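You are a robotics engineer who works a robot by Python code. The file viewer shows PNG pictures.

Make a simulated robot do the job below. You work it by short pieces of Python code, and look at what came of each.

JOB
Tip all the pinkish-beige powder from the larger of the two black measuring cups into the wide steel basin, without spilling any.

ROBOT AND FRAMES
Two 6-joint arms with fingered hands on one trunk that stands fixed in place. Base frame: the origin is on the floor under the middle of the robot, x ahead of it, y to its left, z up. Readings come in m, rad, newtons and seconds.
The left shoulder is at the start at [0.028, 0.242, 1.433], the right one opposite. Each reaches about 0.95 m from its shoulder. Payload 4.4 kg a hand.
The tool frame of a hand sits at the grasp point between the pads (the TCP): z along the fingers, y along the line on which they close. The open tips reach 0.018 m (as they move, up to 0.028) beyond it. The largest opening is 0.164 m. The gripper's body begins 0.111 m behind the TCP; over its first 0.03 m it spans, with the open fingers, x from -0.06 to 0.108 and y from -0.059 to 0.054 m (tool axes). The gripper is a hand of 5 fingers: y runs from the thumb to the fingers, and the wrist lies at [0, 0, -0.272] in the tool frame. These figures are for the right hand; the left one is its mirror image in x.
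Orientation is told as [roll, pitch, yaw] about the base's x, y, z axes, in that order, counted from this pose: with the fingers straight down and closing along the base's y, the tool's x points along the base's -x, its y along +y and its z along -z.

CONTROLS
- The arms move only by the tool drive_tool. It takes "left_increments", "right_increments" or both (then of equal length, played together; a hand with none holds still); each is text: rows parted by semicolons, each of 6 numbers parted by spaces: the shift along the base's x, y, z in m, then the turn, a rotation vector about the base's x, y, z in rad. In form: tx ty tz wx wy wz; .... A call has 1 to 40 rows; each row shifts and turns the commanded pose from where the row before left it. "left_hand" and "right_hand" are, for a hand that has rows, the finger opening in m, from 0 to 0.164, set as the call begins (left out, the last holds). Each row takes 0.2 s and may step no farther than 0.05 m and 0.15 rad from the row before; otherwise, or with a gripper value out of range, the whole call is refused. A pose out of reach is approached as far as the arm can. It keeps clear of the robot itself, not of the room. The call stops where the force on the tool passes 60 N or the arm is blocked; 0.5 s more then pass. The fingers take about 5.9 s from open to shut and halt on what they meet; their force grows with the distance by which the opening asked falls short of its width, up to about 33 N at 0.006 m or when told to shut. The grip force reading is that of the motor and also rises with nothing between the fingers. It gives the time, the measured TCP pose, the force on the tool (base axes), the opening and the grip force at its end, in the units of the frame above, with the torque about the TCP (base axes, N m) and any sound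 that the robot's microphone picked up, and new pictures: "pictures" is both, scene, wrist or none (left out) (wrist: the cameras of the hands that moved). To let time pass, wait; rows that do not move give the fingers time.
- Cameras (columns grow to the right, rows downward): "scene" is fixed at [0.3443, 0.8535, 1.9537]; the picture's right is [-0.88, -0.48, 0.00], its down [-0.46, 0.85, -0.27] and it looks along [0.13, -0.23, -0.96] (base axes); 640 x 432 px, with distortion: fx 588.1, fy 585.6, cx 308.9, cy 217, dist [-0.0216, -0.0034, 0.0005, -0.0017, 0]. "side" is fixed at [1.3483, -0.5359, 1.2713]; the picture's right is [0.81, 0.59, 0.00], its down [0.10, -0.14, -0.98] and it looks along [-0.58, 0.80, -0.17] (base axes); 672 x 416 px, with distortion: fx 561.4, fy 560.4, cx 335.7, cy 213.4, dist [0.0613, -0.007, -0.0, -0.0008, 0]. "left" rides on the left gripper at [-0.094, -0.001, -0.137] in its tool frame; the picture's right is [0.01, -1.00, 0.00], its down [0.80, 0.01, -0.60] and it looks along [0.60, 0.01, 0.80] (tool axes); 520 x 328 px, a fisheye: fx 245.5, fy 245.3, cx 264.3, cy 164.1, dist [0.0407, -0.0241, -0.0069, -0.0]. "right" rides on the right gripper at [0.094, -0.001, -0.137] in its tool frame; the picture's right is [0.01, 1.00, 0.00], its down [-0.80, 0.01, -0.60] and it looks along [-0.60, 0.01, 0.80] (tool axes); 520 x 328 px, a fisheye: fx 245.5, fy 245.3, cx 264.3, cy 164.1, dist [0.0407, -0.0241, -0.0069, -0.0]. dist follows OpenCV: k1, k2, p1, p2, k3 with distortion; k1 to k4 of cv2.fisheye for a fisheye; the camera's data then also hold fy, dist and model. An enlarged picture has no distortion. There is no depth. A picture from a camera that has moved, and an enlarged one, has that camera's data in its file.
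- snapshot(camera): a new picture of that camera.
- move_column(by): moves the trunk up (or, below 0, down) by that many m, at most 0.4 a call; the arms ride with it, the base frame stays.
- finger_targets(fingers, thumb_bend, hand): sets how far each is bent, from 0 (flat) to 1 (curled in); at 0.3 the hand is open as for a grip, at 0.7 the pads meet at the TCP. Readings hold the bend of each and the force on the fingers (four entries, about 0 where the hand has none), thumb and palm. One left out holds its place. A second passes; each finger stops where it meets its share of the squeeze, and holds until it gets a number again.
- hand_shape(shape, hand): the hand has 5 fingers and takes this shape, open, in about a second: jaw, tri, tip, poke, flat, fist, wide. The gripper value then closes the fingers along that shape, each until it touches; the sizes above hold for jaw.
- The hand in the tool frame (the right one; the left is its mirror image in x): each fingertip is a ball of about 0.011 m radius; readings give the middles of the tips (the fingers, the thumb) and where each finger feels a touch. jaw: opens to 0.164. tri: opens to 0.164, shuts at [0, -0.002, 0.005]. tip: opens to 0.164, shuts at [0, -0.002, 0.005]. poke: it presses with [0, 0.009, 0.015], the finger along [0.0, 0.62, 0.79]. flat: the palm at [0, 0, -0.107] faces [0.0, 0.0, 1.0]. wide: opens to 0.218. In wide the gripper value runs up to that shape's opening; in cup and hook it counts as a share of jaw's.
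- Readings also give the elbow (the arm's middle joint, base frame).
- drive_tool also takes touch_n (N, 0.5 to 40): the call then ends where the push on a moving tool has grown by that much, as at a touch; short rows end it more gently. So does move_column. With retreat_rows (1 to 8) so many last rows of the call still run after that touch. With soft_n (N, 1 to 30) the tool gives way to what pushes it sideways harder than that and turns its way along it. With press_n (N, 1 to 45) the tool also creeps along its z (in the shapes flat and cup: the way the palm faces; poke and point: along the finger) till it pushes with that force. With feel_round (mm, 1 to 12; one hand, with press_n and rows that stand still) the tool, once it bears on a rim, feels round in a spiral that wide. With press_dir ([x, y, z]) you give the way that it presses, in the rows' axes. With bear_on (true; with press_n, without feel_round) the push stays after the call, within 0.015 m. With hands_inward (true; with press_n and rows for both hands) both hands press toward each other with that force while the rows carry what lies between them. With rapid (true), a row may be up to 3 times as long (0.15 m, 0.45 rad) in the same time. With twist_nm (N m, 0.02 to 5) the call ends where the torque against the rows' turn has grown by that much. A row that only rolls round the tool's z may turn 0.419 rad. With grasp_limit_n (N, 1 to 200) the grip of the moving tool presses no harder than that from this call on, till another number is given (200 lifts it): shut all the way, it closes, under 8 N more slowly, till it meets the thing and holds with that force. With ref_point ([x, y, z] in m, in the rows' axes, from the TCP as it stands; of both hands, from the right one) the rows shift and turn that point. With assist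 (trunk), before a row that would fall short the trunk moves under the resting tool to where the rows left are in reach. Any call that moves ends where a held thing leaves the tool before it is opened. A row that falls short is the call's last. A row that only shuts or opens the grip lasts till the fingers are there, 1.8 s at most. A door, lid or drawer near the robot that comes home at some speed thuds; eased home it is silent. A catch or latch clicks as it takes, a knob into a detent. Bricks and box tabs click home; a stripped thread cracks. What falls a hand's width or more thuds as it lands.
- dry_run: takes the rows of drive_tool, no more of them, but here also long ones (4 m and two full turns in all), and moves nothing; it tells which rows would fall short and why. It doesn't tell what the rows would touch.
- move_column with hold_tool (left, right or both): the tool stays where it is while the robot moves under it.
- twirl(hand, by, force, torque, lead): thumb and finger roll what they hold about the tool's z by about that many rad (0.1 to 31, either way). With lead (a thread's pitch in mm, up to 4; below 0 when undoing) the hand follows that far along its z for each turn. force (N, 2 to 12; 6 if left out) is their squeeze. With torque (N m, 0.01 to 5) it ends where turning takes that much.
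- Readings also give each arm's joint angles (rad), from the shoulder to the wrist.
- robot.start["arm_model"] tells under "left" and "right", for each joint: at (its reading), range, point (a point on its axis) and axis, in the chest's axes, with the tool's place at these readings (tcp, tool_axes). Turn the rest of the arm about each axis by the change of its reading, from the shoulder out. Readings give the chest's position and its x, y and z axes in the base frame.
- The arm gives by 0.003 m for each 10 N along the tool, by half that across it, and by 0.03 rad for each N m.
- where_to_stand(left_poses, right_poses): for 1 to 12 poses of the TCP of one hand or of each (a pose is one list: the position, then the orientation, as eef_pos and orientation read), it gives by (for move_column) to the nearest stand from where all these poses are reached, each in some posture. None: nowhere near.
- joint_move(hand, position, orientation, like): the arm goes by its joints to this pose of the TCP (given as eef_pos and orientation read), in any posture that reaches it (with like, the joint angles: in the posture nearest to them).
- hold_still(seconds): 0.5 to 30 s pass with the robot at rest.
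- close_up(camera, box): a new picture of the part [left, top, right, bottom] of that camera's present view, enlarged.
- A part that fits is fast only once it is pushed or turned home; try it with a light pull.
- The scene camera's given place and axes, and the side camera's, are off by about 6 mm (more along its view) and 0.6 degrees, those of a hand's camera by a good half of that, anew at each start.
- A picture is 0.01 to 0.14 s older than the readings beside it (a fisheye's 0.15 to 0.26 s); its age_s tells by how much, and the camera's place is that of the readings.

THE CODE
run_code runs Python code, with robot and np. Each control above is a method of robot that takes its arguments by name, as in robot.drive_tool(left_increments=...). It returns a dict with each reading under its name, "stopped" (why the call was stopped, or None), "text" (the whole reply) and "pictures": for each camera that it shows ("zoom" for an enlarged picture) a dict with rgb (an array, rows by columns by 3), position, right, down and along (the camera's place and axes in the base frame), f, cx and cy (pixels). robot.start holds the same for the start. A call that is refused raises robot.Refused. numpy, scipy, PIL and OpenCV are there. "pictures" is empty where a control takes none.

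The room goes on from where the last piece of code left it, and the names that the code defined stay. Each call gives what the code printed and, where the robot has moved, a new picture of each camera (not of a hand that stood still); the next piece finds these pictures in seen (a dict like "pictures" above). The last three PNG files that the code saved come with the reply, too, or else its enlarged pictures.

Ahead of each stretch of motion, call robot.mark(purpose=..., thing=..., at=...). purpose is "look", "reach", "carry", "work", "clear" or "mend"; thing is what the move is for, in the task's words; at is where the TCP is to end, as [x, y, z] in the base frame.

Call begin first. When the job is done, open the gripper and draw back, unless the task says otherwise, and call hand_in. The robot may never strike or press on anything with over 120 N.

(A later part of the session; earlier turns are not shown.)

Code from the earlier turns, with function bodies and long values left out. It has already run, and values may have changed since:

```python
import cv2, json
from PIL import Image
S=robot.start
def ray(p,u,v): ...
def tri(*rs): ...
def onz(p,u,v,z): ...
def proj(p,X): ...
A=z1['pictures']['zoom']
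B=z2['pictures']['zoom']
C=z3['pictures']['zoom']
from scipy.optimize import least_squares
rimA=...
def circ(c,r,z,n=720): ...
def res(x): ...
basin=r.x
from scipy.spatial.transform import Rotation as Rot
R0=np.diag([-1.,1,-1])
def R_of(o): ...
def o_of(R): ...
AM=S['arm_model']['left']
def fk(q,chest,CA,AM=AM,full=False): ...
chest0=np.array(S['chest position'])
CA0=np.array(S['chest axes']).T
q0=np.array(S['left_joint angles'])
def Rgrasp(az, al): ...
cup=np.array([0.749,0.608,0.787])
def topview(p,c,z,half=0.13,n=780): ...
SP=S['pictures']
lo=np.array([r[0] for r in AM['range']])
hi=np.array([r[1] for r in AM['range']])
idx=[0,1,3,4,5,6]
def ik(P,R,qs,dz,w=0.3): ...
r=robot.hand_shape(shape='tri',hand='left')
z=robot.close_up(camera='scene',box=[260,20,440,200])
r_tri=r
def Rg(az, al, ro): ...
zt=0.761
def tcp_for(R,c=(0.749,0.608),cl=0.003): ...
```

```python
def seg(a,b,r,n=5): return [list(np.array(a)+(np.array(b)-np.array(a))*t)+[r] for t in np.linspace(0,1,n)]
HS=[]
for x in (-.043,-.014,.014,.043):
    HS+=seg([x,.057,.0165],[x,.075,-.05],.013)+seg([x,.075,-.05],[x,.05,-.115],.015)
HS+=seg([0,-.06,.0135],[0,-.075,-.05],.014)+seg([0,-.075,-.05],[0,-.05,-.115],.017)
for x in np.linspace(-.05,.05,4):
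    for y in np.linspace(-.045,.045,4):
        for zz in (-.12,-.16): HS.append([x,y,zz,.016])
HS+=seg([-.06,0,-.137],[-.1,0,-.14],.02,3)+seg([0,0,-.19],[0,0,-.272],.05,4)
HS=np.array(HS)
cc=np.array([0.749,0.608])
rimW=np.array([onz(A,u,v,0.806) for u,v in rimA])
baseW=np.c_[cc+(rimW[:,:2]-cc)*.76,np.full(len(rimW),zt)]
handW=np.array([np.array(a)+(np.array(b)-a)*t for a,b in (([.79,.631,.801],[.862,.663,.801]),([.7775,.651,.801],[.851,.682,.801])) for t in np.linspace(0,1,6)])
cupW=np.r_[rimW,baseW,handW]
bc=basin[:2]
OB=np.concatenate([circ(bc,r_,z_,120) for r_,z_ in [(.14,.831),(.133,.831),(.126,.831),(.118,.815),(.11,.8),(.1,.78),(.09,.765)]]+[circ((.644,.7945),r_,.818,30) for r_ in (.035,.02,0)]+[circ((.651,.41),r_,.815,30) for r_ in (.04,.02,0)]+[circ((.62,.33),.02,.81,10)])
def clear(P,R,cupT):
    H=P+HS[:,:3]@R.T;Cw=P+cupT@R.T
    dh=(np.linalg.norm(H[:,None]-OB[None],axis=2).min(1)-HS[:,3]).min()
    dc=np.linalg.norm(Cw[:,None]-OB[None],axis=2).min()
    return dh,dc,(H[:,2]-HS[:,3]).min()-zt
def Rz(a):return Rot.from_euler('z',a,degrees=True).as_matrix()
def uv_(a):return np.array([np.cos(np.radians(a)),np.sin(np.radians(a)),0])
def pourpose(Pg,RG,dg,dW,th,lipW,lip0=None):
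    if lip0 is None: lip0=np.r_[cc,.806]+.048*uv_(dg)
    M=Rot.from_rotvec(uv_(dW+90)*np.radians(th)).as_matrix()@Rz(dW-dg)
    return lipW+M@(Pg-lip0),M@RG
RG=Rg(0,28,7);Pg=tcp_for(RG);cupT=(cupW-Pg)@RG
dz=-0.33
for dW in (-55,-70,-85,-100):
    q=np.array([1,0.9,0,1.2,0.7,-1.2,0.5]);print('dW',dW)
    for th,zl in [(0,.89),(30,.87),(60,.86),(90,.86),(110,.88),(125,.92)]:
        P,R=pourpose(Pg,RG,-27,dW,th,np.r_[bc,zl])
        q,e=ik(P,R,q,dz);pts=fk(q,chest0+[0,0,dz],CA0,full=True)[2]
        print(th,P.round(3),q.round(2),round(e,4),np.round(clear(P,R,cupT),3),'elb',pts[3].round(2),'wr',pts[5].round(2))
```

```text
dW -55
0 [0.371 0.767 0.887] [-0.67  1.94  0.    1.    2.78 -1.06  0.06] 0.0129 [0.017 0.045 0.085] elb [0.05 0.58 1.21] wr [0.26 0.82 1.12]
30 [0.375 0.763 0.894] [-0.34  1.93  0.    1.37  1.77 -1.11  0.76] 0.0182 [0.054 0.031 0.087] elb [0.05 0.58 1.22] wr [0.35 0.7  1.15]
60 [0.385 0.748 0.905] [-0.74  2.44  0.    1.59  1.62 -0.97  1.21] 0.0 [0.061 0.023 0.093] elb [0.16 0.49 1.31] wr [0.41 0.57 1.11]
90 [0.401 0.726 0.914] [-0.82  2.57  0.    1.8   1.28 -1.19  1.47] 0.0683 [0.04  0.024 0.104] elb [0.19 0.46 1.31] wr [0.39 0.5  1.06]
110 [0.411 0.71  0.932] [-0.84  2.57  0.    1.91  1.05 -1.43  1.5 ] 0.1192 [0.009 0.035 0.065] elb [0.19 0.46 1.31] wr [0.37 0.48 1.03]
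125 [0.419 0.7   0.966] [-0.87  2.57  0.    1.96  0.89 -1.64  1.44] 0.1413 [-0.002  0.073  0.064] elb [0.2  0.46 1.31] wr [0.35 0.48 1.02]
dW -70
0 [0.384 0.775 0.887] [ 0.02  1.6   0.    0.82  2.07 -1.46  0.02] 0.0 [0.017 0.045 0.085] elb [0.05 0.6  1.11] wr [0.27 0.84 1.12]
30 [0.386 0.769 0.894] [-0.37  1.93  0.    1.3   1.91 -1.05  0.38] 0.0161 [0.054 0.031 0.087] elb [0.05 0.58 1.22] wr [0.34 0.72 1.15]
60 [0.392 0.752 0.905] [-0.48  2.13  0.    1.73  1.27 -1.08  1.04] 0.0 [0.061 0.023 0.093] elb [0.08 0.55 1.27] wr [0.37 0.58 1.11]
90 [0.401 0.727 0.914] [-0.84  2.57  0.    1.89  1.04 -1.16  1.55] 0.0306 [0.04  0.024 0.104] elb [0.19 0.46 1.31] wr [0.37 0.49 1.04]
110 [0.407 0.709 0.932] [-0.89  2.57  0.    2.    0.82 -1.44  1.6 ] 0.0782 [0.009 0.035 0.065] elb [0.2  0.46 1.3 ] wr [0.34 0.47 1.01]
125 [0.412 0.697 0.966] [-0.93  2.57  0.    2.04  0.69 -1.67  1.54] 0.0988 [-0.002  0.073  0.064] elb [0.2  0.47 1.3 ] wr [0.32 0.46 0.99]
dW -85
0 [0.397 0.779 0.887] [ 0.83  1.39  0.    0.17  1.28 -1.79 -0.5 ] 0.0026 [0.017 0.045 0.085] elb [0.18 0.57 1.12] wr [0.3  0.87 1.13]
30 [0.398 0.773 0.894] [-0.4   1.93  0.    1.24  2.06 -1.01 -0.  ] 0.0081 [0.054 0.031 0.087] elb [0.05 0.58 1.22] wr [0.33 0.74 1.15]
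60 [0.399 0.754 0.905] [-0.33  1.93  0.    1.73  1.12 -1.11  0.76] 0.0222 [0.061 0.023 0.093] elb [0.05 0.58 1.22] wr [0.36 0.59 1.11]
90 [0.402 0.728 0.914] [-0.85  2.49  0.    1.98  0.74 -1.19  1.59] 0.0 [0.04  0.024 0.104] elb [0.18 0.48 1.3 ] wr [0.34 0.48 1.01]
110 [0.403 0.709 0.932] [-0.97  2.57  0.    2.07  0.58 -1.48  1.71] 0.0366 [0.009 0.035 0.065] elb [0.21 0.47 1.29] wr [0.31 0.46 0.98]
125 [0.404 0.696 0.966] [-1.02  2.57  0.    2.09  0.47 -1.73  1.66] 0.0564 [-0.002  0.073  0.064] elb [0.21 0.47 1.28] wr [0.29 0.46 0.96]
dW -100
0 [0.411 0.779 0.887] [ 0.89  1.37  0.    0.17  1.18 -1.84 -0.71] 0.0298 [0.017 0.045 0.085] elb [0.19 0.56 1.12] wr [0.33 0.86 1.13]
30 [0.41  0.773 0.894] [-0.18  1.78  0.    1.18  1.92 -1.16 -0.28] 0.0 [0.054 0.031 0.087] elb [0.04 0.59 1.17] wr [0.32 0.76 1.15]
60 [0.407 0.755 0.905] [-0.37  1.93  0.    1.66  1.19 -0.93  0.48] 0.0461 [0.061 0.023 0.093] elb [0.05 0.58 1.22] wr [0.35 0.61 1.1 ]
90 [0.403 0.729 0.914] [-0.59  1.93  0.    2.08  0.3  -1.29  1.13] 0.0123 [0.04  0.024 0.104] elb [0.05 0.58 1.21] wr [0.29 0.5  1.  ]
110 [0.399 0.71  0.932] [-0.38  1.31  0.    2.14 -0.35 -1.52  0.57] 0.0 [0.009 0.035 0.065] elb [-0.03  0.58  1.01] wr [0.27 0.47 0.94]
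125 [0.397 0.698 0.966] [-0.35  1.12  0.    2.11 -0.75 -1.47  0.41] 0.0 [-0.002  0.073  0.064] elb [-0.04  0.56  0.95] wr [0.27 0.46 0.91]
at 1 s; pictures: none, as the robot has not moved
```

```python
def smin(q):
    J=[]
    p,T=fk(q,chest0,CA0)
    for i in idx:
        d=q.copy();d[i]+=1e-4;p2,T2=fk(d,chest0,CA0)
        J.append(np.r_[p2-p,.3*Rot.from_matrix(T2@T.T).as_rotvec()]/1e-4)
    return np.linalg.svd(np.array(J))[1][-1]
for dz in (-0.2,-0.24,-0.28,-0.32):
    q,e=ik(Pg,RG,[1,0.6,0,0.8,0.5,-0.8,0.5],dz);print(dz,q.round(2),round(e,4),round(smin(q),3))
for dz in (-0.1,-0.18,-0.25):
  for dW in (-60,-80,-100,-120):
    q=np.array([.5,0.9,0,1.2,0.7,-1.2,0.0]);print('dz',dz,'dW',dW)
    for th,zl in [(0,.89),(30,.87),(60,.86),(90,.86),(110,.89),(125,.94)]:
        P,R=pourpose(Pg,RG,-27,dW,th,np.r_[bc+[.02,-.02],zl])
        q,e=ik(P,R,q,dz);pts=fk(q,chest0+[0,0,dz],CA0,full=True)[2]
        print(th,q.round(2),round(e,3),round(smin(q),3),np.round(clear(P,R,cupT),3),'elb',pts[3].round(2),'wr',pts[5].round(2))
```

```text
0.17  1.49 -1.41 -0.54] 0.01 0.0 [0.025 0.054 0.085] elb [0.18 0.55 1.23] wr [0.31 0.83 1.13]
30 [-0.04  1.22  0.    1.24  1.17 -1.09  0.23] 0.0 0.088 [0.058 0.021 0.087] elb [0.04 0.57 1.21] wr [0.34 0.71 1.15]
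60 [-0.05  1.    0.    1.59  0.31 -1.34  0.55] 0.0 0.114 [0.066 0.006 0.093] elb [0.04 0.54 1.14] wr [0.36 0.57 1.11]
90 [ 0.01  0.6   0.    1.57 -0.59 -1.42  0.44] 0.0 0.126 [0.051 0.009 0.104] elb [0.05 0.44 1.04] wr [0.38 0.46 1.01]
110 [ 0.04  0.44  0.    1.43 -1.1  -1.38  0.48] 0.0 0.114 [0.034 0.036 0.075] elb [0.07 0.39 1.01] wr [0.39 0.42 0.95]
125 [ 0.06  0.4   0.    1.35 -1.4  -1.39  0.5 ] 0.0 0.107 [0.028 0.09  0.084] elb [0.07 0.38 1.01] wr [0.39 0.41 0.93]
dz -0.1 dW -100
0 [ 0.59  1.11  0.    0.17  1.36 -1.48 -0.79] 0.046 0.0 [0.019 0.046 0.085] elb [0.19 0.54 1.23] wr [0.34 0.82 1.14]
30 [ 0.06  1.19  0.    1.07  1.31 -1.12 -0.29] 0.0 0.078 [0.055 0.021 0.087] elb [0.06 0.57 1.2 ] wr [0.34 0.74 1.15]
60 [-0.2   1.13  0.    1.62  0.49 -1.01  0.32] 0.0 0.112 [0.063 0.003 0.093] elb [-0.    0.56  1.18] wr [0.32 0.6  1.11]
90 [-0.22  0.73  0.    1.72 -0.47 -1.09  0.42] 0.0 0.117 [0.048 0.002 0.104] elb [-0.02  0.48  1.07] wr [0.3  0.49 1.01]
110 [-0.21  0.54  0.    1.63 -1.06 -1.05  0.54] 0.0 0.101 [0.028 0.035 0.075] elb [-0.03  0.42  1.03] wr [0.29 0.45 0.95]
125 [-0.2   0.49  0.    1.57 -1.41 -1.08  0.65] 0.0 0.098 [0.023 0.089 0.084] elb [-0.02  0.41  1.02] wr [0.29 0.44 0.93]
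dz -0.1 dW -120
0 [ 0.67  1.09  0.    0.17  1.2  -1.55 -1.05] 0.073 0.0 [0.016 0.037 0.085] elb [0.21 0.53 1.24] wr [0.38 0.8  1.15]
30 [ 0.21  1.15  0.    0.86  1.36 -1.22 -0.81] 0.0 0.063 [0.054 0.021 0.087] elb [0.1  0.56 1.2 ] wr [0.36 0.76 1.15]
60 [-0.29  1.23  0.    1.55  0.79 -0.67 -0.09] 0.0 0.075 [0.061 0.005 0.093] elb [-0.02  0.57  1.21] wr [0.29 0.64 1.11]
90 [-0.4   0.92  0.    1.71 -0.43 -0.67  0.51] 0.0 0.09 [0.043 0.003 0.104] elb [-0.07  0.52  1.13] wr [0.23 0.54 1.01]
110 [-0.4   0.72  0.    1.65 -1.17 -0.71  0.84] 0.0 0.072 [0.021 0.035 0.075] elb [-0.09  0.47  1.08] wr [0.21 0.51 0.95]
125 [-0.39  0.66  0.    1.6  -1.57 -0.83  1.04] 0.0 0.079 [0.019 0.089 0.084] elb [-0.09  0.46  1.07] wr [0.21 0.5  0.93]
dz -0.18 dW -60
0 [-0.15  1.41  0.    1.03  1.96 -1.1   0.22] 0.0 0.058 [0.03  0.054 0.085] elb [0.02 0.59 1.19] wr [0.27 0.8  1.12]
30 [-0.13  1.43  0.    1.45  1.21 -1.18  0.78] 0.0 0.069 [0.061 0.022 0.087] elb [0.03 0.59 1.2 ] wr [0.34 0.68 1.15]
60 [ 0.13  1.05  0.    1.6   0.34 -1.74  0.75] 0.0 0.097 [0.071 0.013 0.093] elb [0.09 0.55 1.08] wr [0.41 0.55 1.11]
90 [ 0.26  0.63  0.    1.47 -0.59 -1.82  0.42] 0.0 0.126 [0.053 0.016 0.104] elb [0.14 0.45 0.99] wr [0.47 0.46 1.01]
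110 [ 0.3   0.49  0.    1.31 -1.06 -1.75  0.34] 0.0 0.115 [0.038 0.039 0.075] elb [0.16 0.4  0.96] wr [0.49 0.42 0.95]
125 [ 0.32  0.45  0.    1.23 -1.33 -1.72  0.28] 0.0 0.106 [0.031 0.091 0.084] elb [0.17 0.39 0.96] wr [0.49 0.42 0.93]
dz -0.18 dW -80
0 [ 0.4   1.25  0.    0.46  1.6  -1.52 -0.33] 0.0 0.024 [0.025 0.054 0.085] elb [0.14 0.57 1.17] wr [0.31 0.84 1.12]
30 [-0.1   1.42  0.    1.34  1.35 -1.12  0.3 ] 0.0 0.07 [0.058 0.021 0.087] elb [0.03 0.59 1.2 ] wr [0.34 0.71 1.15]
60 [-0.07  1.22  0.    1.72  0.51 -1.43  0.62] 0.0 0.086 [0.066 0.006 0.093] elb [0.03 0.57 1.13] wr [0.36 0.57 1.11]
90 [ 0.01  0.74  0.    1.76 -0.45 -1.59  0.36] 0.0 0.117 [0.051 0.009 0.104] elb [0.05 0.48 0.99] wr [0.38 0.46 1.01]
110 [ 0.02  0.53  0.    1.66 -0.98 -1.49  0.29] 0.0 0.125 [0.034 0.036 0.075] elb [0.06 0.42 0.95] wr [0.39 0.42 0.95]
125 [ 0.03  0.49  0.    1.61 -1.28 -1.44  0.28] 0.0 0.121 [0.028 0.09  0.084] elb [0.06 0.41 0.94] wr [0.39 0.41 0.93]
dz -0.18 dW -100
0 [ 0.69  1.2   0.    0.17  1.31 -1.62 -0.75] 0.032 0.0 [0.019 0.046 0.085] elb [0.2  0.55 1.19] wr [0.35 0.84 1.13]
30 [ 0.    1.37  0.    1.19  1.45 -1.17 -0.21] 0.0 0.07 [0.055 0.021 0.087] elb [0.05 0.59 1.18] wr [0.34 0.74 1.15]
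60 [-0.28  1.41  0.    1.74  0.69 -1.01  0.46] 0.0 0.072 [0.063 0.003 0.093] elb [0.   0.59 1.19] wr [0.32 0.6  1.11]
90 [-0.25  0.94  0.    1.91 -0.27 -1.26  0.42] 0.0 0.103 [0.048 0.002 0.104] elb [-0.03  0.53  1.05] wr [0.3  0.49 1.01]
110 [-0.24  0.69  0.    1.86 -0.84 -1.19  0.38] 0.0 0.111 [0.028 0.035 0.075] elb [-0.03  0.47  0.98] wr [0.29 0.45 0.95]
125 [-0.24  0.63  0.    1.81 -1.19 -1.16  0.44] 0.0 0.107 [0.023 0.089 0.084] elb [-0.04  0.45  0.97] wr [0.29 0.44 0.93]
dz -0.18 dW -120
0 [ 0.77  1.16  0.    0.17  1.15 -1.69 -1.02] 0.06 0.0 [0.016 0.037 0.085] elb [0.22 0.54 1.2 ] wr [0.38 0.82 1.14]
30 [ 0.17  1.3   0.    1.    1.47 -1.3  -0.7 ] 0.0 0.064 [0.054 0.021 0.087] elb [0.09 0.58 1.16] wr [0.36 0.76 1.15]
60 [-0.45  1.56  0.    1.66  0.94 -0.59  0.13] 0.0 0.053 [0.061 0.005 0.093] elb [-0.01  0.6   1.25] wr [0.29 0.64 1.11]
90 [-0.51  1.21  0.    1.9  -0.27 -0.82  0.65] 0.0 0.086 [0.043 0.003 0.104] elb [-0.07  0.57  1.14] wr [0.23 0.54 1.01]
110 [-0.49  0.94  0.    1.88 -0.87 -0.86  0.72] 0.0 0.092 [0.021 0.035 0.075] elb [-0.1   0.52  1.06] wr [0.21 0.51 0.95]
125 [-0.48  0.86  0.    1.84 -1.25 -0.92  0.84] 0.0 0.089 [0.019 0.089 0.084] elb [-0.1   0.5   1.04] wr [0.21 0.5  0.93]
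dz -0.25 dW -60
0 [-0.27  1.6   0.    1.09  2.17 -1.08  0.24] 0.0 0.04 [0.03  0.054 0.085] elb [0.02 0.6  1.19] wr [0.27 0.8  1.12]
30 [-0.22  1.67  0.    1.48  1.45 -1.12  0.8 ] 0.0 0.037 [0.061 0.022 0.087] elb [0.03 0.6  1.21] wr [0.34 0.68 1.15]
60 [ 0.16  1.2   0.    1.67  0.49 -1.83  0.77] 0.0 0.079 [0.071 0.013 0.093] elb [0.09 0.57 1.06] wr [0.41 0.55 1.11]
90 [ 0.29  0.73  0.    1.6  -0.52 -1.94  0.32] 0.0 0.121 [0.053 0.016 0.104] elb [0.15 0.47 0.94] wr [0.47 0.46 1.01]
110 [ 0.32  0.56  0.    1.48 -1.02 -1.83  0.17] 0.0 0.128 [0.038 0.039 0.075] elb [0.16 0.42 0.91] wr [0.49 0.42 0.95]
125 [ 0.32  0.52  0.    1.42 -1.3  -1.75  0.09] 0.0 0.121 [0.031 0.091 0.084] elb [0.16 0.41 0.9 ] wr [0.49 0.42 0.93]
dz -0.25 dW -80
0 [ 0.34  1.36  0.    0.61  1.7  -1.58 -0.21] 0.0 0.034 [0.025 0.054 0.085] elb [0.11 0.58 1.13] wr [0.31 0.84 1.12]
30 [-0.18  1.63  0.    1.38  1.56 -1.09  0.32] 0.0 0.043 [0.058 0.021 0.087] elb [0.03 0.6  1.2 ] wr [0.34 0.71 1.15]
60 [-0.09  1.44  0.    1.78  0.72 -1.43  0.7 ] 0.0 0.058 [0.066 0.006 0.093] elb [0.04 0.59 1.14] wr [0.36 0.57 1.11]
90 [ 0.04  0.89  0.    1.88 -0.3  -1.74  0.33] 0.0 0.097 [0.051 0.009 0.104] elb [0.06 0.52 0.96] wr [0.38 0.46 1.01]
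110 [ 0.04  0.65  0.    1.82 -0.86 -1.61  0.15] 0.0 0.122 [0.034 0.036 0.075] elb [0.07 0.46 0.9 ] wr [0.39 0.42 0.95]
125 [ 0.04  0.59  0.    1.78 -1.16 -1.51  0.11] 0.0 0.125 [0.028 0.09  0.084] elb [0.06 0.44 0.89] wr [0.39 0.41 0.93]
dz -0.25 dW -100
0 [ 0.79  1.26  0.    0.17  1.25 -1.73 -0.72] 0.025 0.0 [0.019 0.046 0.085] elb [0.2  0.55 1.16] wr [0.35 0.84 1.13]
30 [-0.03  1.53  0.    1.23  1.6  -1.2  -0.18] 0.0 0.053 [0.055 0.021 0.087] elb [0.05 0.6  1.17] wr [0.34 0.74 1.15]
60 [-0.57  1.93  0.    1.78  0.94 -0.73  0.78] 0.002 0.0 [0.063 0.003 0.093] elb [0.05 0.58 1.29] wr [0.32 0.6  1.11]
90 [-0.28  1.2   0.    2.03 -0.06 -1.38  0.52] 0.0 0.072 [0.048 0.002 0.104] elb [-0.02  0.57  1.06] wr [0.3  0.49 1.01]
110 [-0.25  0.88  0.    2.02 -0.65 -1.35  0.33] 0.0 0.098 [0.028 0.035 0.075] elb [-0.03  0.51  0.96] wr [0.29 0.45 0.95]
125 [-0.25  0.79  0.    1.99 -0.99 -1.29  0.31] 0.0 0.107 [0.023 0.089 0.084] elb [-0.03  0.49  0.94] wr [0.29 0.44 0.93]
dz -0.25 dW -120
0 [ 0.87  1.22  0.    0.17  1.09 -1.8  -0.99] 0.054 0.0 [0.016 0.037 0.085] elb [0.22 0.54 1.16] wr [0.39 0.82 1.14]
30 [ 0.17  1.42  0.    1.05  1.56 -1.36 -0.65] 0.0 0.057 [0.054 0.021 0.087] elb [0.08 0.59 1.14] wr [0.36 0.76 1.15]
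60 [-0.64  1.93  0.    1.65  1.14 -0.4   0.29] 0.021 0.0 [0.061 0.005 0.093] elb [0.04 0.58 1.29] wr [0.31 0.64 1.1 ]
90 [-0.74  1.73  0.    2.01 -0.19 -0.92  1.15] 0.0 0.022 [0.043 0.003 0.104] elb [-0.    0.59  1.24] wr [0.23 0.54 1.01]
110 [-0.58  1.25  0.    2.04 -0.66 -1.05  0.8 ] 0.0 0.073 [0.021 0.035 0.075] elb [-0.08  0.57  1.09] wr [0.21 0.51 0.95]
125 [-0.56  1.12  0.    2.01 -1.   -1.09  0.8 ] 0.0 0.087 [0.019 0.089 0.084] elb [-0.09  0.55  1.05] wr [0.21 0.5  0.93]
at 1 s; pictures: none, as the robot has not moved
```

```python
def cur(r): return np.array(r['left_eef_pos']),R_of(r['left_orientation'])
def rows_of(poses):
    out=[]
    for (p,Ra),(p2,Rb) in zip(poses[:-1],poses[1:]):
        out.append(np.r_[p2-p,Rot.from_matrix(Rb@Ra.T).as_rotvec()])
    return np.array(out)
def txt(rows): return '; '.join(' '.join('%.5f'%v for v in r_) for r_ in rows)
for dz in (-0.2,-0.22,-0.24,-0.26,-0.3):
  for g in [(0,28,7),(5,26,7),(0,30,7)]:
    R=Rg(*g);q,e=ik(tcp_for(R),R,[1,0.6,0,0.8,0.5,-0.8,0.5],dz);print(dz,g,q.round(2),round(e,4),round(smin(q),3))
c0=cur(r_tri)
for dz in (0.22,0.3,0.4):
    rr=robot.dry_run(left_increments=txt(rows_of([c0,(Pg+[0,0,dz],RG)])));print(dz,rr['text'])
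```

```text
-0.2 (0, 28, 7) [ 1.01  0.69  0.    0.18  0.66 -0.85  0.98] 0.0128 0.0
-0.2 (5, 26, 7) [ 1.02  0.67  0.    0.18  0.56 -0.87  1.13] 0.0158 0.0
-0.2 (0, 30, 7) [ 1.    0.69  0.    0.18  0.7  -0.83  0.95] 0.008 0.0
-0.22 (0, 28, 7) [ 1.03  0.7   0.    0.18  0.65 -0.89  0.99] 0.0081 0.0
-0.22 (5, 26, 7) [ 1.05  0.68  0.    0.18  0.55 -0.9   1.13] 0.0112 0.0
-0.22 (0, 30, 7) [ 1.03  0.71  0.    0.18  0.69 -0.86  0.96] 0.0031 0.0
-0.24 (0, 28, 7) [ 1.06  0.71  0.    0.18  0.64 -0.92  0.99] 0.0039 0.0
-0.24 (5, 26, 7) [ 1.08  0.7   0.    0.18  0.54 -0.94  1.14] 0.0071 0.0
-0.24 (0, 30, 7) [ 0.99  0.72  0.    0.3   0.67 -0.95  1.02] 0.0 0.015
-0.26 (0, 28, 7) [ 1.09  0.73  0.    0.18  0.63 -0.96  0.99] 0.0002 0.0
-0.26 (5, 26, 7) [ 1.11  0.71  0.    0.18  0.53 -0.98  1.14] 0.0034 0.0
-0.26 (0, 30, 7) [ 0.95  0.74  0.    0.44  0.66 -1.03  1.08] 0.0 0.03
-0.3 (0, 28, 7) [ 1.    0.76  0.    0.46  0.62 -1.14  1.11] 0.0 0.032
-0.3 (5, 26, 7) [ 1.07  0.74  0.    0.36  0.53 -1.12  1.2 ] 0.0 0.02
-0.3 (0, 30, 7) [ 0.93  0.77  0.    0.57  0.65 -1.14  1.14] 0.0 0.045
0.22 left hand would fall short: row 1 (row 1: the arm is stretched; short by 0.01 m and 0.017 rad; the last pose is in reach with the trunk moved by -0.05 m; with assist the robot looks for a place from which the rows are in reach)
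left fingertips at the last pose, as now bent (base frame): [[0.781, 0.698, 1.051], [0.756, 0.7, 1.038], [0.731, 0.701, 1.025], [0.705, 0.703, 1.011], [0.742, 0.512, 1.01]]
0.3 every row is in reach
left fingertips at the last pose, as now bent (base frame): [[0.781, 0.698, 1.131], [0.756, 0.7, 1.118], [0.731, 0.701, 1.105], [0.705, 0.703, 1.091], [0.742, 0.512, 1.09]]
0.4 every row is in reach
left fingertips at the last pose, as now bent (base frame): [[0.781, 0.698, 1.231], [0.756, 0.7, 1.218], [0.731, 0.701, 1.205], [0.705, 0.703, 1.191], [0.742, 0.512, 1.19]]
at 1 s; pictures: scene, side
```

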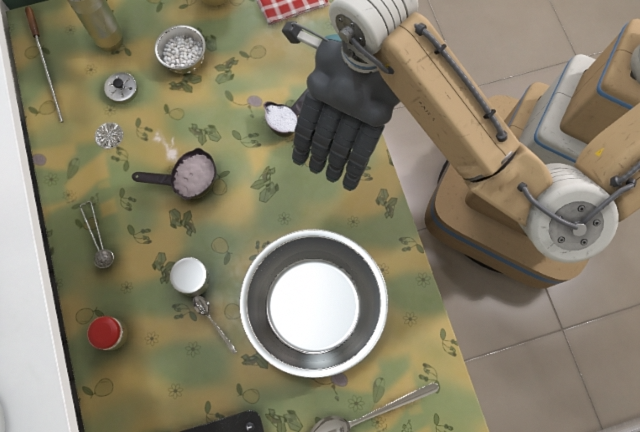

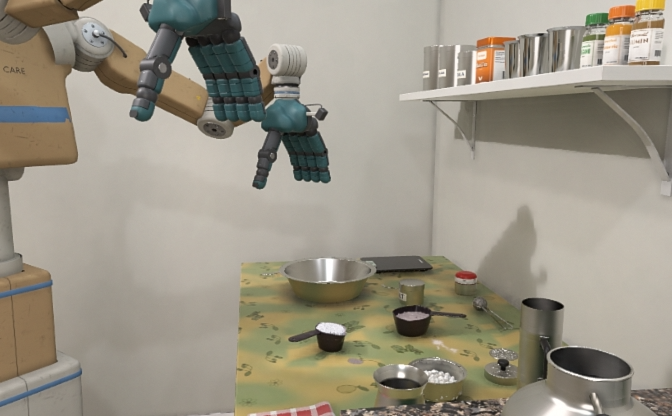

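```python
def onwall(u,v,k=1.833):
    o,d=ray(SP['side'],u,v);return o+d*(k-o[0]-o[1])/(d[0]+d[1])
w=onwall(476,100);print('bracket top',w, onwall(473,157))
for uv in [(400,99),(603,79)]:
    p=onz(SP['side'],*uv,w[2]);print(p,p[0]+p[1])
def ease(n): 
    t=np.linspace(0,1,n+1);return t*t*(3-2*t)
def line(a,b,n,s=None):
    rv=Rot.from_matrix(b[1]@a[1].T).as_rotvec()
    return [(a[0]+(b[0]-a[0])*t,Rot.from_rotvec(rv*t).as_matrix()@a[1]) for t in (ease(n) if s is None else s)]
RG=Rg(0,27,7);Pg=tcp_for(RG);print(Pg)
pre=Pg-0.08*RG[:,2]
path=line(c0,(pre+[0,0,.33],RG),12)
rows=rows_of(path);print(np.linalg.norm(rows[:,:3],axis=1).max())
print(robot.dry_run(left_increments=txt(rows))['text'])
q=q0
for P,R in path:
    q,e=ik(P,R,q,0);print(q.round(2),round(e,4),round(smin(q),3))
```

```text
bracket top [0.6447 1.1883 1.3147] [0.6428 1.1902 1.1358]
[0.5277 0.914  1.3147] 1.4416538666380494
[1.1851 0.2787 1.3147] 1.4638662237042783
[0.7422 0.6079 0.802 ]
0.035096931443281236
every row is in reach
left fingertips at the last pose, as now bent (base frame): [[0.745, 0.689, 1.231], [0.72, 0.691, 1.218], [0.695, 0.693, 1.205], [0.669, 0.694, 1.192], [0.706, 0.503, 1.19]]
[ 0.4   0.98  0.    1.69  1.06 -2.01  1.81] 0.0005 0.096
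[ 0.41  0.98  0.    1.68  1.05 -2.    1.8 ] 0.0 0.097
[ 0.43  0.98  0.    1.65  1.03 -1.99  1.77] 0.0 0.098
[ 0.46  0.97  0.    1.6   0.99 -1.96  1.73] 0.0 0.1
[ 0.51  0.96  0.    1.54  0.95 -1.92  1.68] 0.0 0.101
[ 0.56  0.95  0.    1.46  0.9  -1.87  1.62] 0.0 0.102
[ 0.62  0.94  0.    1.38  0.85 -1.81  1.56] 0.0 0.102
[ 0.68  0.93  0.    1.28  0.8  -1.74  1.49] 0.0 0.1
[ 0.74  0.91  0.    1.18  0.76 -1.67  1.43] 0.0 0.096
[ 0.79  0.9   0.    1.09  0.73 -1.6   1.38] 0.0 0.09
[ 0.84  0.89  0.    1.    0.7  -1.54  1.33] 0.0 0.084
[ 0.88  0.88  0.    0.94  0.69 -1.49  1.3 ] 0.0 0.079
[ 0.89  0.88  0.    0.91  0.68 -1.47  1.29] 0.0 0.077
at 1 s; pictures: scene, side
```

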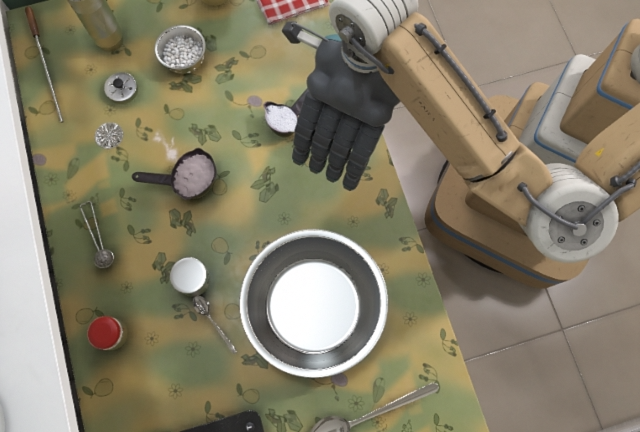

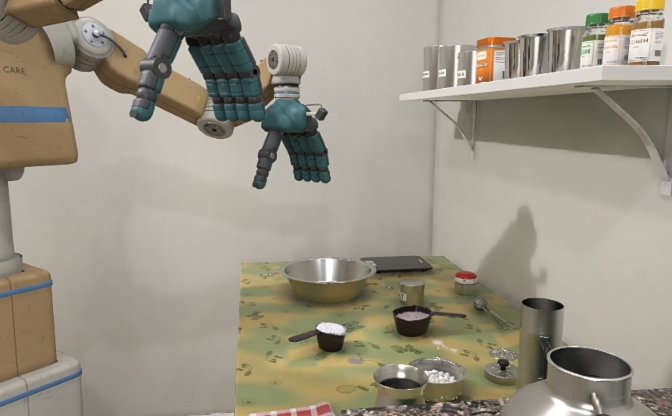

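```python
p=onz(C,437,49,.761);print('table far corner',p,p[0]+p[1])
p=onz(C,612,172,.761);print('table back edge',p,p[0]+p[1])
o,d1=ray(SP['scene'],8,50);_,d2=ray(SP['scene'],76,430);nrm=np.cross(d1,d2)
for uv in [(400,95),(603,67)]:
    o2,d=ray(SP['side'],*uv);p=o2+d*((o-o2)@nrm)/(d@nrm);print(p,p[0]+p[1])
z=robot.close_up(camera='scene',box=[0,250,200,432]);z=robot.close_up(camera='side',box=[380,0,672,200])
```

```text
table far corner [0.4956 1.3104 0.761 ] 1.8059943998232462
table back edge [0.9041 0.9062 0.761 ] 1.810286016820986
[0.4074 1.126  1.3339] 1.5333206291299408
[1.1667 0.3637 1.3358] 1.530352651929945
at 1 s; pictures: 033_zoom.png, 034_zoom.png
```

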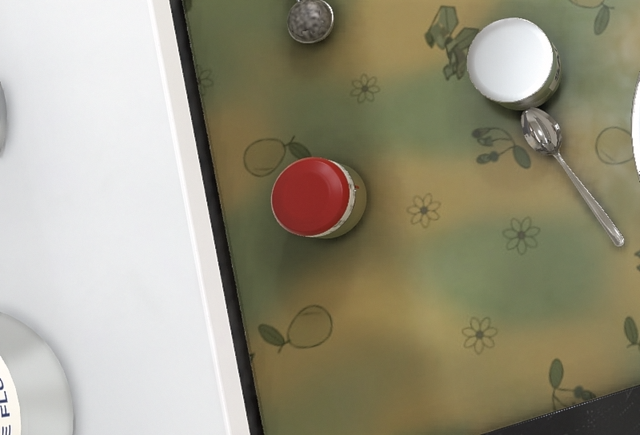

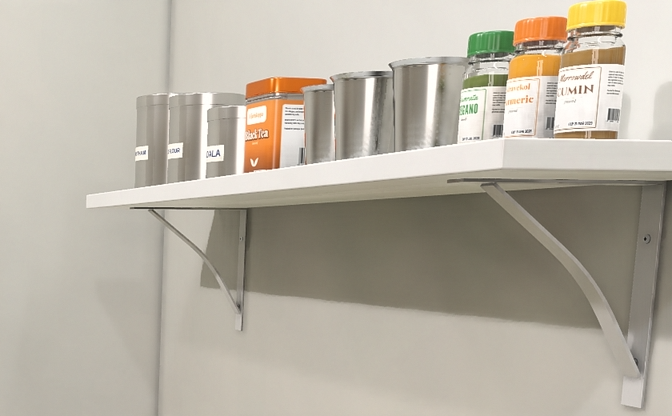

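```python
def show(r,keys=('left_eef_pos','left_orientation','left_contact_force','left_ft_torque','left_gripper_width','left_finger_force','left_bend','left_finger forces','left_fingertips','left_joint angles','chest position','right_eef_pos')):
    print('stopped:',r['stopped'],'clock',r['clock'])
    for k in keys: print(' ',k,r.get(k))
    for l in r['text'].splitlines():
        if not l.startswith(('left_','right_','chest','trunk','clock')) or 'touch' in l: print('  >>',l)
robot.mark(purpose='reach',thing='larger black measuring cup',at=[round(float(v),3) for v in Pg])
r1=robot.drive_tool(left_increments=txt(rows),left_hand=0.138,pictures='wrist');show(r1)
if not r1['stopped']:
    r2=robot.move_column(by=-0.33);show(r2)
    G=robot.close_up(camera='side',box=[330,230,500,350])['pictures']['zoom']
    H=robot.close_up(camera='scene',box=[120,90,280,230])['pictures']['zoom']
    W2=robot.snapshot(camera='left')['pictures']['left']
    Wz2=robot.close_up(camera='left',box=[140,40,390,220])['pictures']['zoom']
```

```text
stopped: None clock 3.6
  left_eef_pos [0.7065, 0.6001, 1.2014]
  left_orientation [0.139, -0.462, -0.061]
  left_contact_force [0.2, -0.4, 0.0]
  left_ft_torque [0.02, -0.04, -0.02]
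  left_gripper_width 0.1382
  left_finger_force 0.0
  left_bend [0.36, 0.36]
  left_finger forces [0.0, 0.0, 0.1, 0.1, 0.0, 0.0]
  left_fingertips [[-0.0421, 0.0812, 0.0067], [-0.0137, 0.0801, 0.0075], [0.0138, 0.0803, 0.0069], [0.0427, 0.0791, 0.0069], [-0.0003, -0.0827, 0.0043]]
  left_joint angles [0.855, 0.899, 0.0, 1.002, 0.702, -1.513, 1.328]
  chest position [0.0115, 0.0053, 1.4302]
  right_eef_pos [0.6468, 0.0555, 1.2754]
  >> left joints allow a turn about the tool's z of: [4.189, -1.571]
stopped: None clock 8.3
  left_eef_pos [0.7066, 0.5999, 0.8739]
  left_orientation [0.138, -0.467, -0.061]
  left_contact_force [0.6, -0.1, 0.4]
  left_ft_torque [0.03, 0.02, -0.01]
  left_gripper_width 0.1382
  left_finger_force 0.0
  left_bend [0.36, 0.36]
  left_finger forces [0.1, 0.0, 0.0, 0.1, 0.1, 0.0]
  left_fingertips [[-0.0421, 0.0812, 0.0067], [-0.0137, 0.0801, 0.0075], [0.0138, 0.0803, 0.0069], [0.0427, 0.0791, 0.0069], [-0.0003, -0.0827, 0.0043]]
  left_joint angles [0.85, 0.972, 0.0, 1.11, 0.777, -1.529, 1.384]
  chest position [0.0307, 0.0047, 1.0988]
  right_eef_pos [0.6516, 0.0549, 0.9096]
at 8 s; pictures: scene, right, left, side, 037_zoom.png, 038_zoom.png, 040_zoom.png
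```

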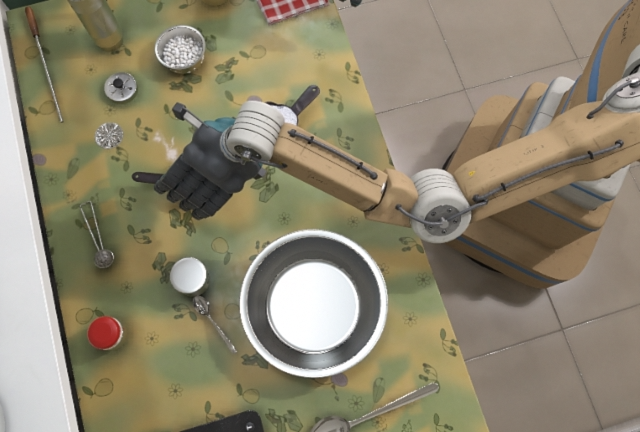

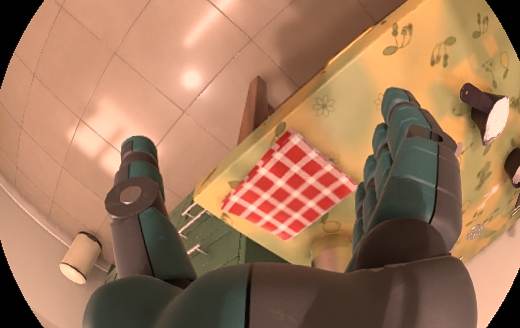

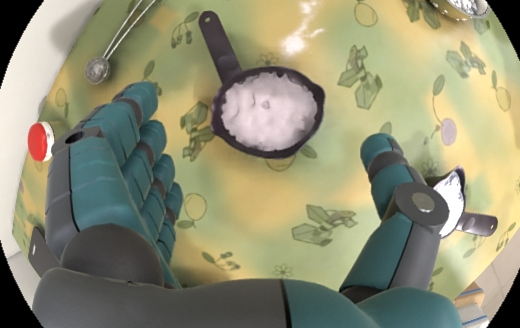

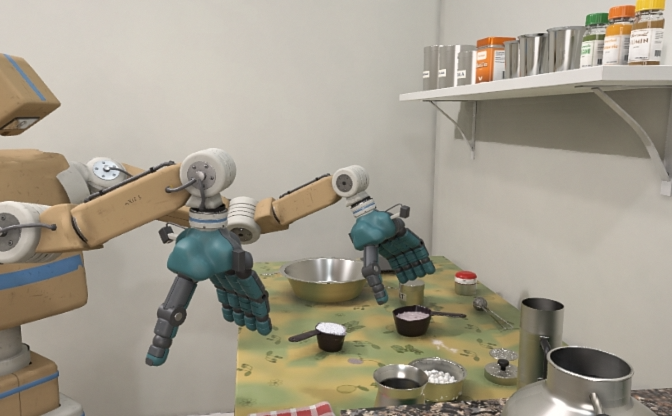

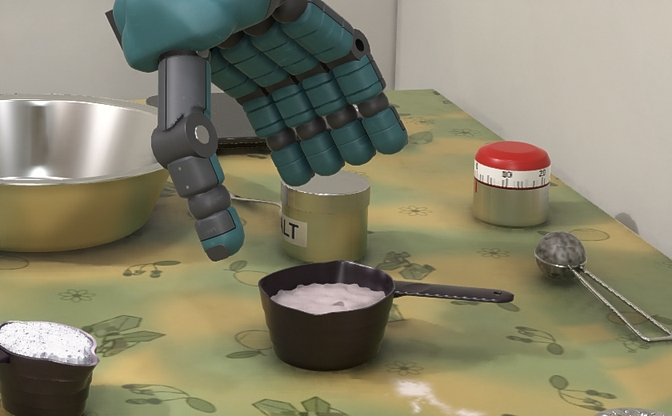

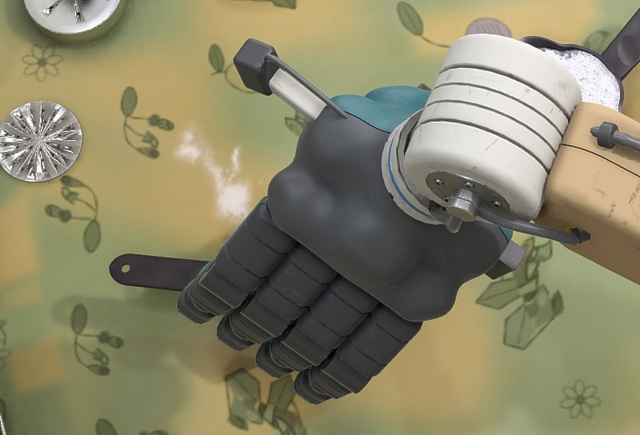

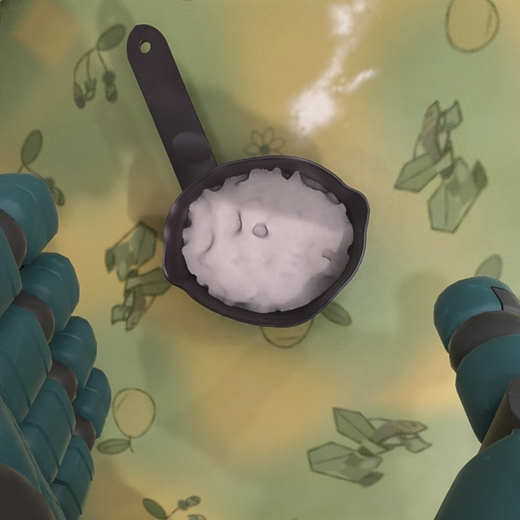

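```python
def tips(r):
    P,R=cur(r);return P+np.array(r['left_fingertips'])@R.T
def overlay(p,r,name,extra=None,sc=1):
    im=cv2.resize(p['rgb'],None,fx=sc,fy=sc,interpolation=cv2.INTER_CUBIC).copy()
    for t in tips(r):
        uv=(proj(p,t)[0]+.5)*sc-.5;dd=(t-p['position'])@p['along']
        cv2.circle(im,(int(round(uv[0])),int(round(uv[1]))),int(round(sc*p['f']*.011/dd)),(255,0,0),1)
    if extra is not None:
        for uv in (proj(p,extra)+.5)*sc-.5: cv2.circle(im,(int(round(uv[0])),int(round(uv[1]))),2,(255,255,0),-1)
    Image.fromarray(im).save(name)
G2=robot.close_up(camera='side',box=[350,255,462,330])['pictures']['zoom']
overlay(G2,r2,'a.png',sc=1.5);overlay(H,r2,'b.png',sc=1.5);overlay(Wz2,r2,'c.png',rimW,sc=1.5)
print(tips(r2))
print('hole',tri(ray(A,113,248),ray(B,511,163),ray(Wz2,146,47)),onz(Wz2,146,47,.806))
print('near spout',onz(Wz2,367,199,.806),'far',onz(Wz2,166,275,.806))
print('stain',onz(Wz2,315,108,.761),'flower',onz(Wz2,264,148,.761))
print(r2['chest axes'])
```

```text
[[0.747  0.6789 0.8969]
 [0.7221 0.6795 0.8833]
 [0.6973 0.6811 0.8714]
 [0.6716 0.6815 0.8583]
 [0.7089 0.5183 0.8601]]
hole (array([0.8442, 0.6677, 0.804 ]), [0.005135863897357986, 0.0004998837740357551, 0.005487898034251053]) [0.8372 0.6656 0.806 ]
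near spout [0.7593 0.5525 0.806 ] far [0.7214 0.6605 0.806 ]
stain [0.8183 0.5795 0.761 ] flower [0.797  0.6103 0.761 ]
[[0.996, -0.0004, -0.0894], [0.0, 1.0, -0.0042], [0.0894, 0.0042, 0.996]]
at 8 s; pictures: a.png, b.png, c.png
```

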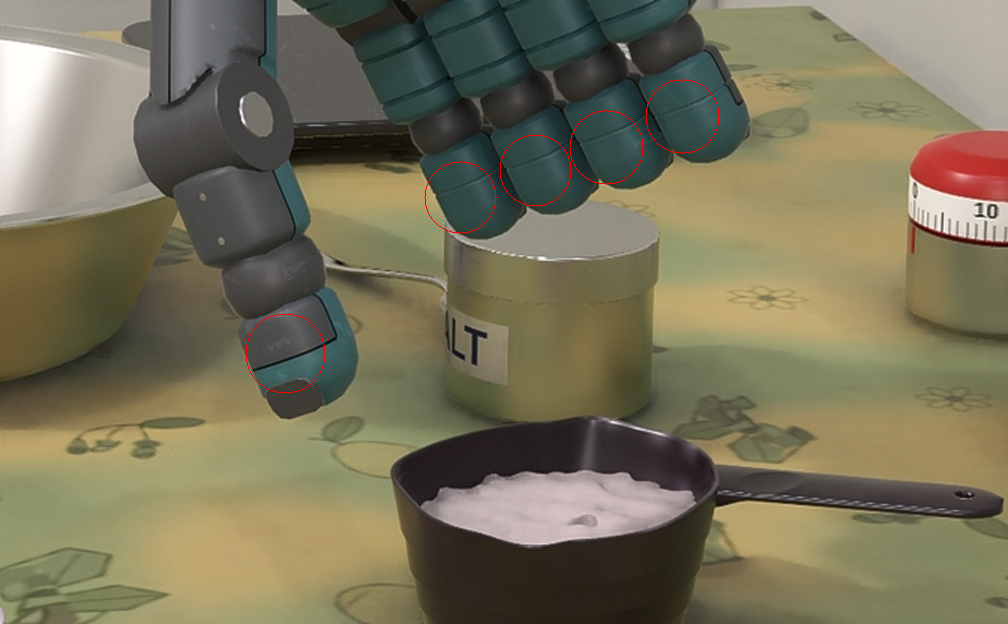

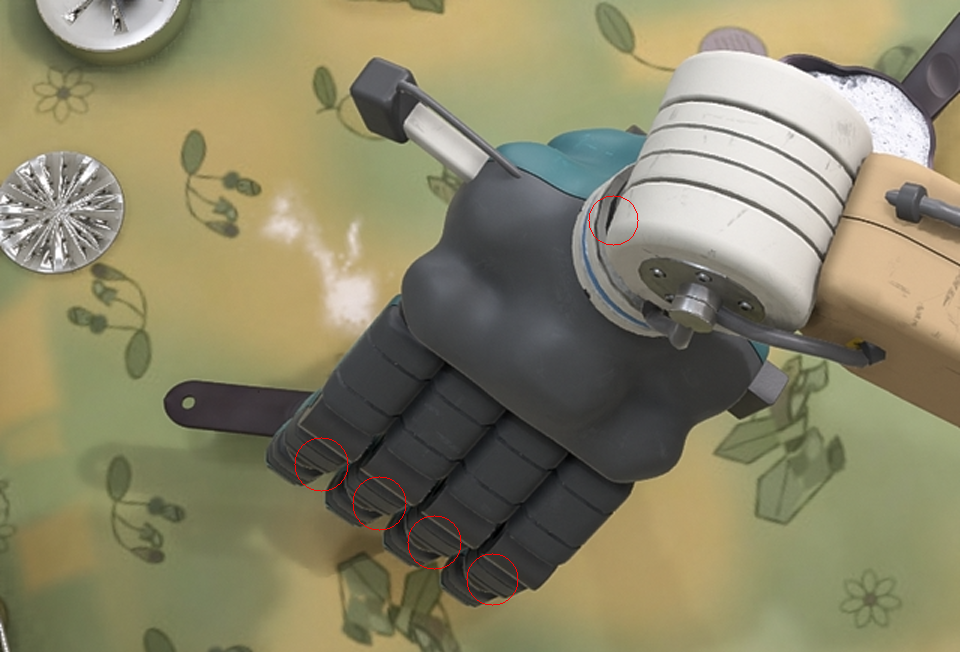

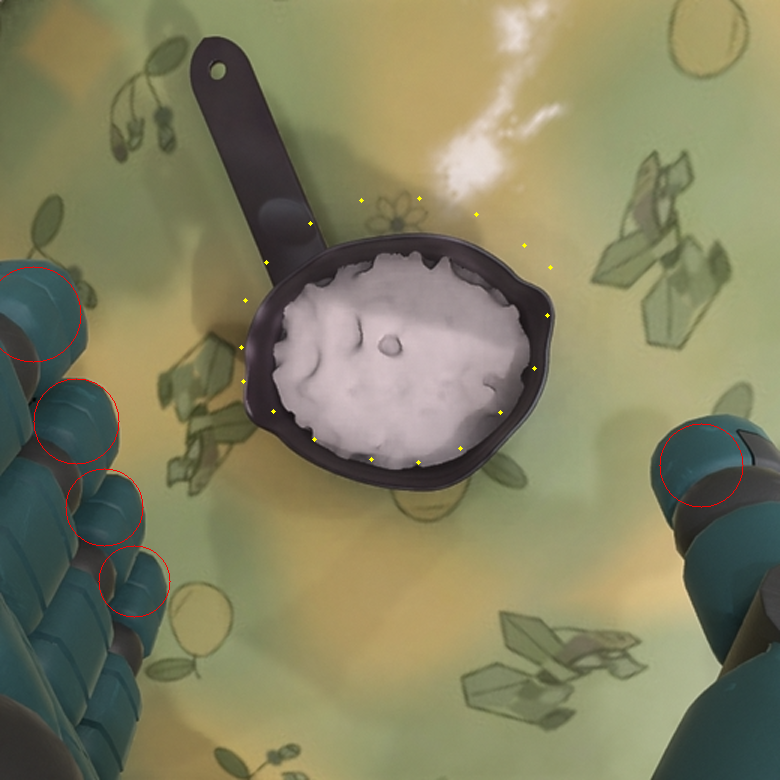

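```python
def tool_pt(p,r,u,v,x):
    P,R=cur(r);o,d=ray(p,u,v);o=R.T@(o-P);d=R.T@d;return o+d*(x-o[0])/d[0]
print('thumb joint',tool_pt(SP['left'],S,407,197,-.017),tool_pt(W2,r2,422,203,-.017))
print('finger joint',tool_pt(SP['left'],S,88,132,-.058),tool_pt(W2,r2,74,137,-.058))
rimw=[(166,275),(164,245),(167,218),(180,194),(200,176),(222,163),(250,156),(280,155),(310,162),(335,175),(348,186),(364,194),(369,210),(366,245),(355,275),(335,303),(310,321),(280,327),(250,323),(220,312),(195,297),(182,287)]
rimW=np.array([onz(Wz2,u,v,.805) for u,v in rimw]);print(rimW[:,:2].round(4).tolist())
body=rimW[[2,3,4,5,6,7,8,9,10,14,15,16,17,18,19,20,21],:2]
el=cv2.fitEllipse((body*1000).astype(np.float32));print(el)
for n,uv in dict(h1=(219,165),h2=(182,191),h3=(160,35),h4=(127,52)).items():print(n,onz(Wz2,*uv,0.804))
W1=r1['pictures']['left']
Image.fromarray(cv2.resize(W1['rgb'],None,fx=2,fy=2,interpolation=cv2.INTER_CUBIC)).save('w1.png')
z=robot.close_up(camera='right',box=[440,60,520,220])
```

```text
thumb joint [-0.017  -0.07   -0.0607] [-0.017  -0.0767 -0.0661]
finger joint [-0.058   0.0671 -0.0656] [-0.058   0.0739 -0.0693]
[[0.7214, 0.6608], [0.7378, 0.6612], [0.7523, 0.6588], [0.7646, 0.651], [0.7735, 0.6396], [0.7796, 0.6275], [0.7826, 0.6126], [0.7824, 0.5969], [0.7785, 0.5815], [0.7717, 0.5687], [0.7661, 0.5621], [0.7619, 0.5539], [0.754, 0.5512], [0.7364, 0.5521], [0.7209, 0.5572], [0.7061, 0.5673], [0.6962, 0.5805], [0.6927, 0.5969], [0.6947, 0.6137], [0.7008, 0.6305], [0.7091, 0.6446], [0.7147, 0.6519]]
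((738.4644775390625, 605.3865966796875), (89.82475280761719, 109.14067840576172), 176.2236328125)
h1 [0.7789 0.6294 0.804 ]
h2 [0.7663 0.6501 0.804 ]
h3 [0.8432 0.6586 0.804 ]
h4 [0.8364 0.6768 0.804 ]
at 8 s; pictures: w1.png
```

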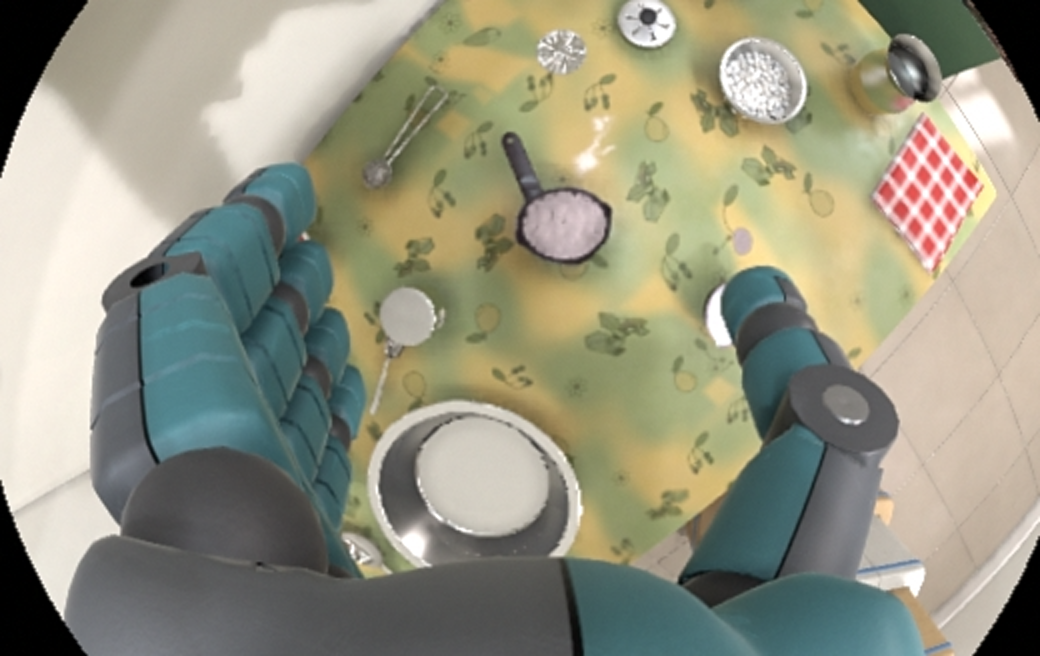

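```python
zt=0.760;zr=0.805
RG=Rg(-2,27,5)
def cross(P,R,x,y,z,inc):
    t=P+R@np.array([x,y,z]);b=R@np.array([0,np.sign(y)*np.sin(inc),-np.cos(inc)])
    return t+b*(zr-t[2])/b[2],t
Pg=np.array([.738,.606,0]);Pg[2]=zt+.015-(RG@[.043,.063,.007])[2]
f=(cross(Pg,RG,.014,.063,.007,.11)[0]+cross(Pg,RG,-.014,.063,.007,.11)[0])/2;t=cross(Pg,RG,0,-.066,.004,.11)[0]
Pg[0]+=.7385-f[0];Pg[1]+=(.671+.5405)/2-(f[1]+t[1])/2
print(Pg)
for x in (.043,.014,-.014,-.043):print(cross(Pg,RG,x,.063,.007,.11))
print(cross(Pg,RG,0,-.066,.004,.11))
cmd=cur(r2)
rows=rows_of(line(cmd,(Pg,RG),8,np.linspace(0,1,9)))
d=robot.dry_run(left_increments=txt(rows));print(d['text'])
if 'every row is in reach' in d['text']:
    robot.mark(purpose='reach',thing='larger black measuring cup',at=[round(float(v),3) for v in Pg])
    r3=robot.drive_tool(left_increments=txt(rows),touch_n=4);show(r3);print(tips(r3),o_of(RG))
    G3=robot.close_up(camera='side',box=[360,275,472,350])['pictures']['zoom']
    Wz3=robot.close_up(camera='left',box=[110,20,420,260])['pictures']['zoom']
    overlay(G3,r3,'a.png',sc=1.5);overlay(Wz3,r3,'c.png',rimW,sc=1.5)
```

```text
[0.7384 0.6085 0.7952]
(array([0.6905, 0.6763, 0.805 ]), array([0.7056, 0.6747, 0.775 ]))
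(array([0.7229, 0.6735, 0.805 ]), array([0.7314, 0.6726, 0.7881]))
(array([0.7541, 0.6709, 0.805 ]), array([0.7563, 0.6707, 0.8008]))
(array([0.7865, 0.6681, 0.805 ]), array([0.7821, 0.6686, 0.8139]))
(array([0.7279, 0.5393, 0.805 ]), array([0.738 , 0.543 , 0.7859]))
every row is in reach
left fingertips at the last pose, as now bent (base frame): [[0.781, 0.685, 0.817], [0.755, 0.687, 0.804], [0.73, 0.689, 0.791], [0.704, 0.691, 0.778], [0.736, 0.525, 0.786]]
stopped: None clock 12.9
  left_eef_pos [0.7348, 0.6094, 0.7973]
  left_orientation [0.104, -0.464, -0.079]
  left_contact_force [-0.1, 0.2, 0.2]
  left_ft_torque [-0.01, -0.01, -0.02]
  left_gripper_width 0.1382
  left_finger_force 0.0
  left_bend [0.36, 0.36]
  left_finger forces [0.0, 0.0, 0.1, 0.0, 0.1, 0.1]
  left_fingertips [[-0.0421, 0.0812, 0.0067], [-0.0137, 0.0801, 0.0075], [0.0138, 0.0803, 0.0069], [0.0427, 0.0791, 0.0069], [-0.0003, -0.0827, 0.0043]]
  left_joint angles [0.899, 0.878, 0.0, 0.826, 0.745, -1.34, 1.216]
  chest position [0.0311, 0.0047, 1.0987]
  right_eef_pos [0.6532, 0.0555, 0.9081]
  >> left joints allow a turn about the tool's z of: [4.189, -1.745]
[[0.778  0.6877 0.8177]
 [0.753  0.6887 0.8042]
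 [0.7282 0.6908 0.7924]
 [0.7024 0.6916 0.7794]
 [0.7343 0.5274 0.7859]] [ 0.0979 -0.4693 -0.0793]
at 13 s; pictures: scene, left, side, a.png, c.png
```

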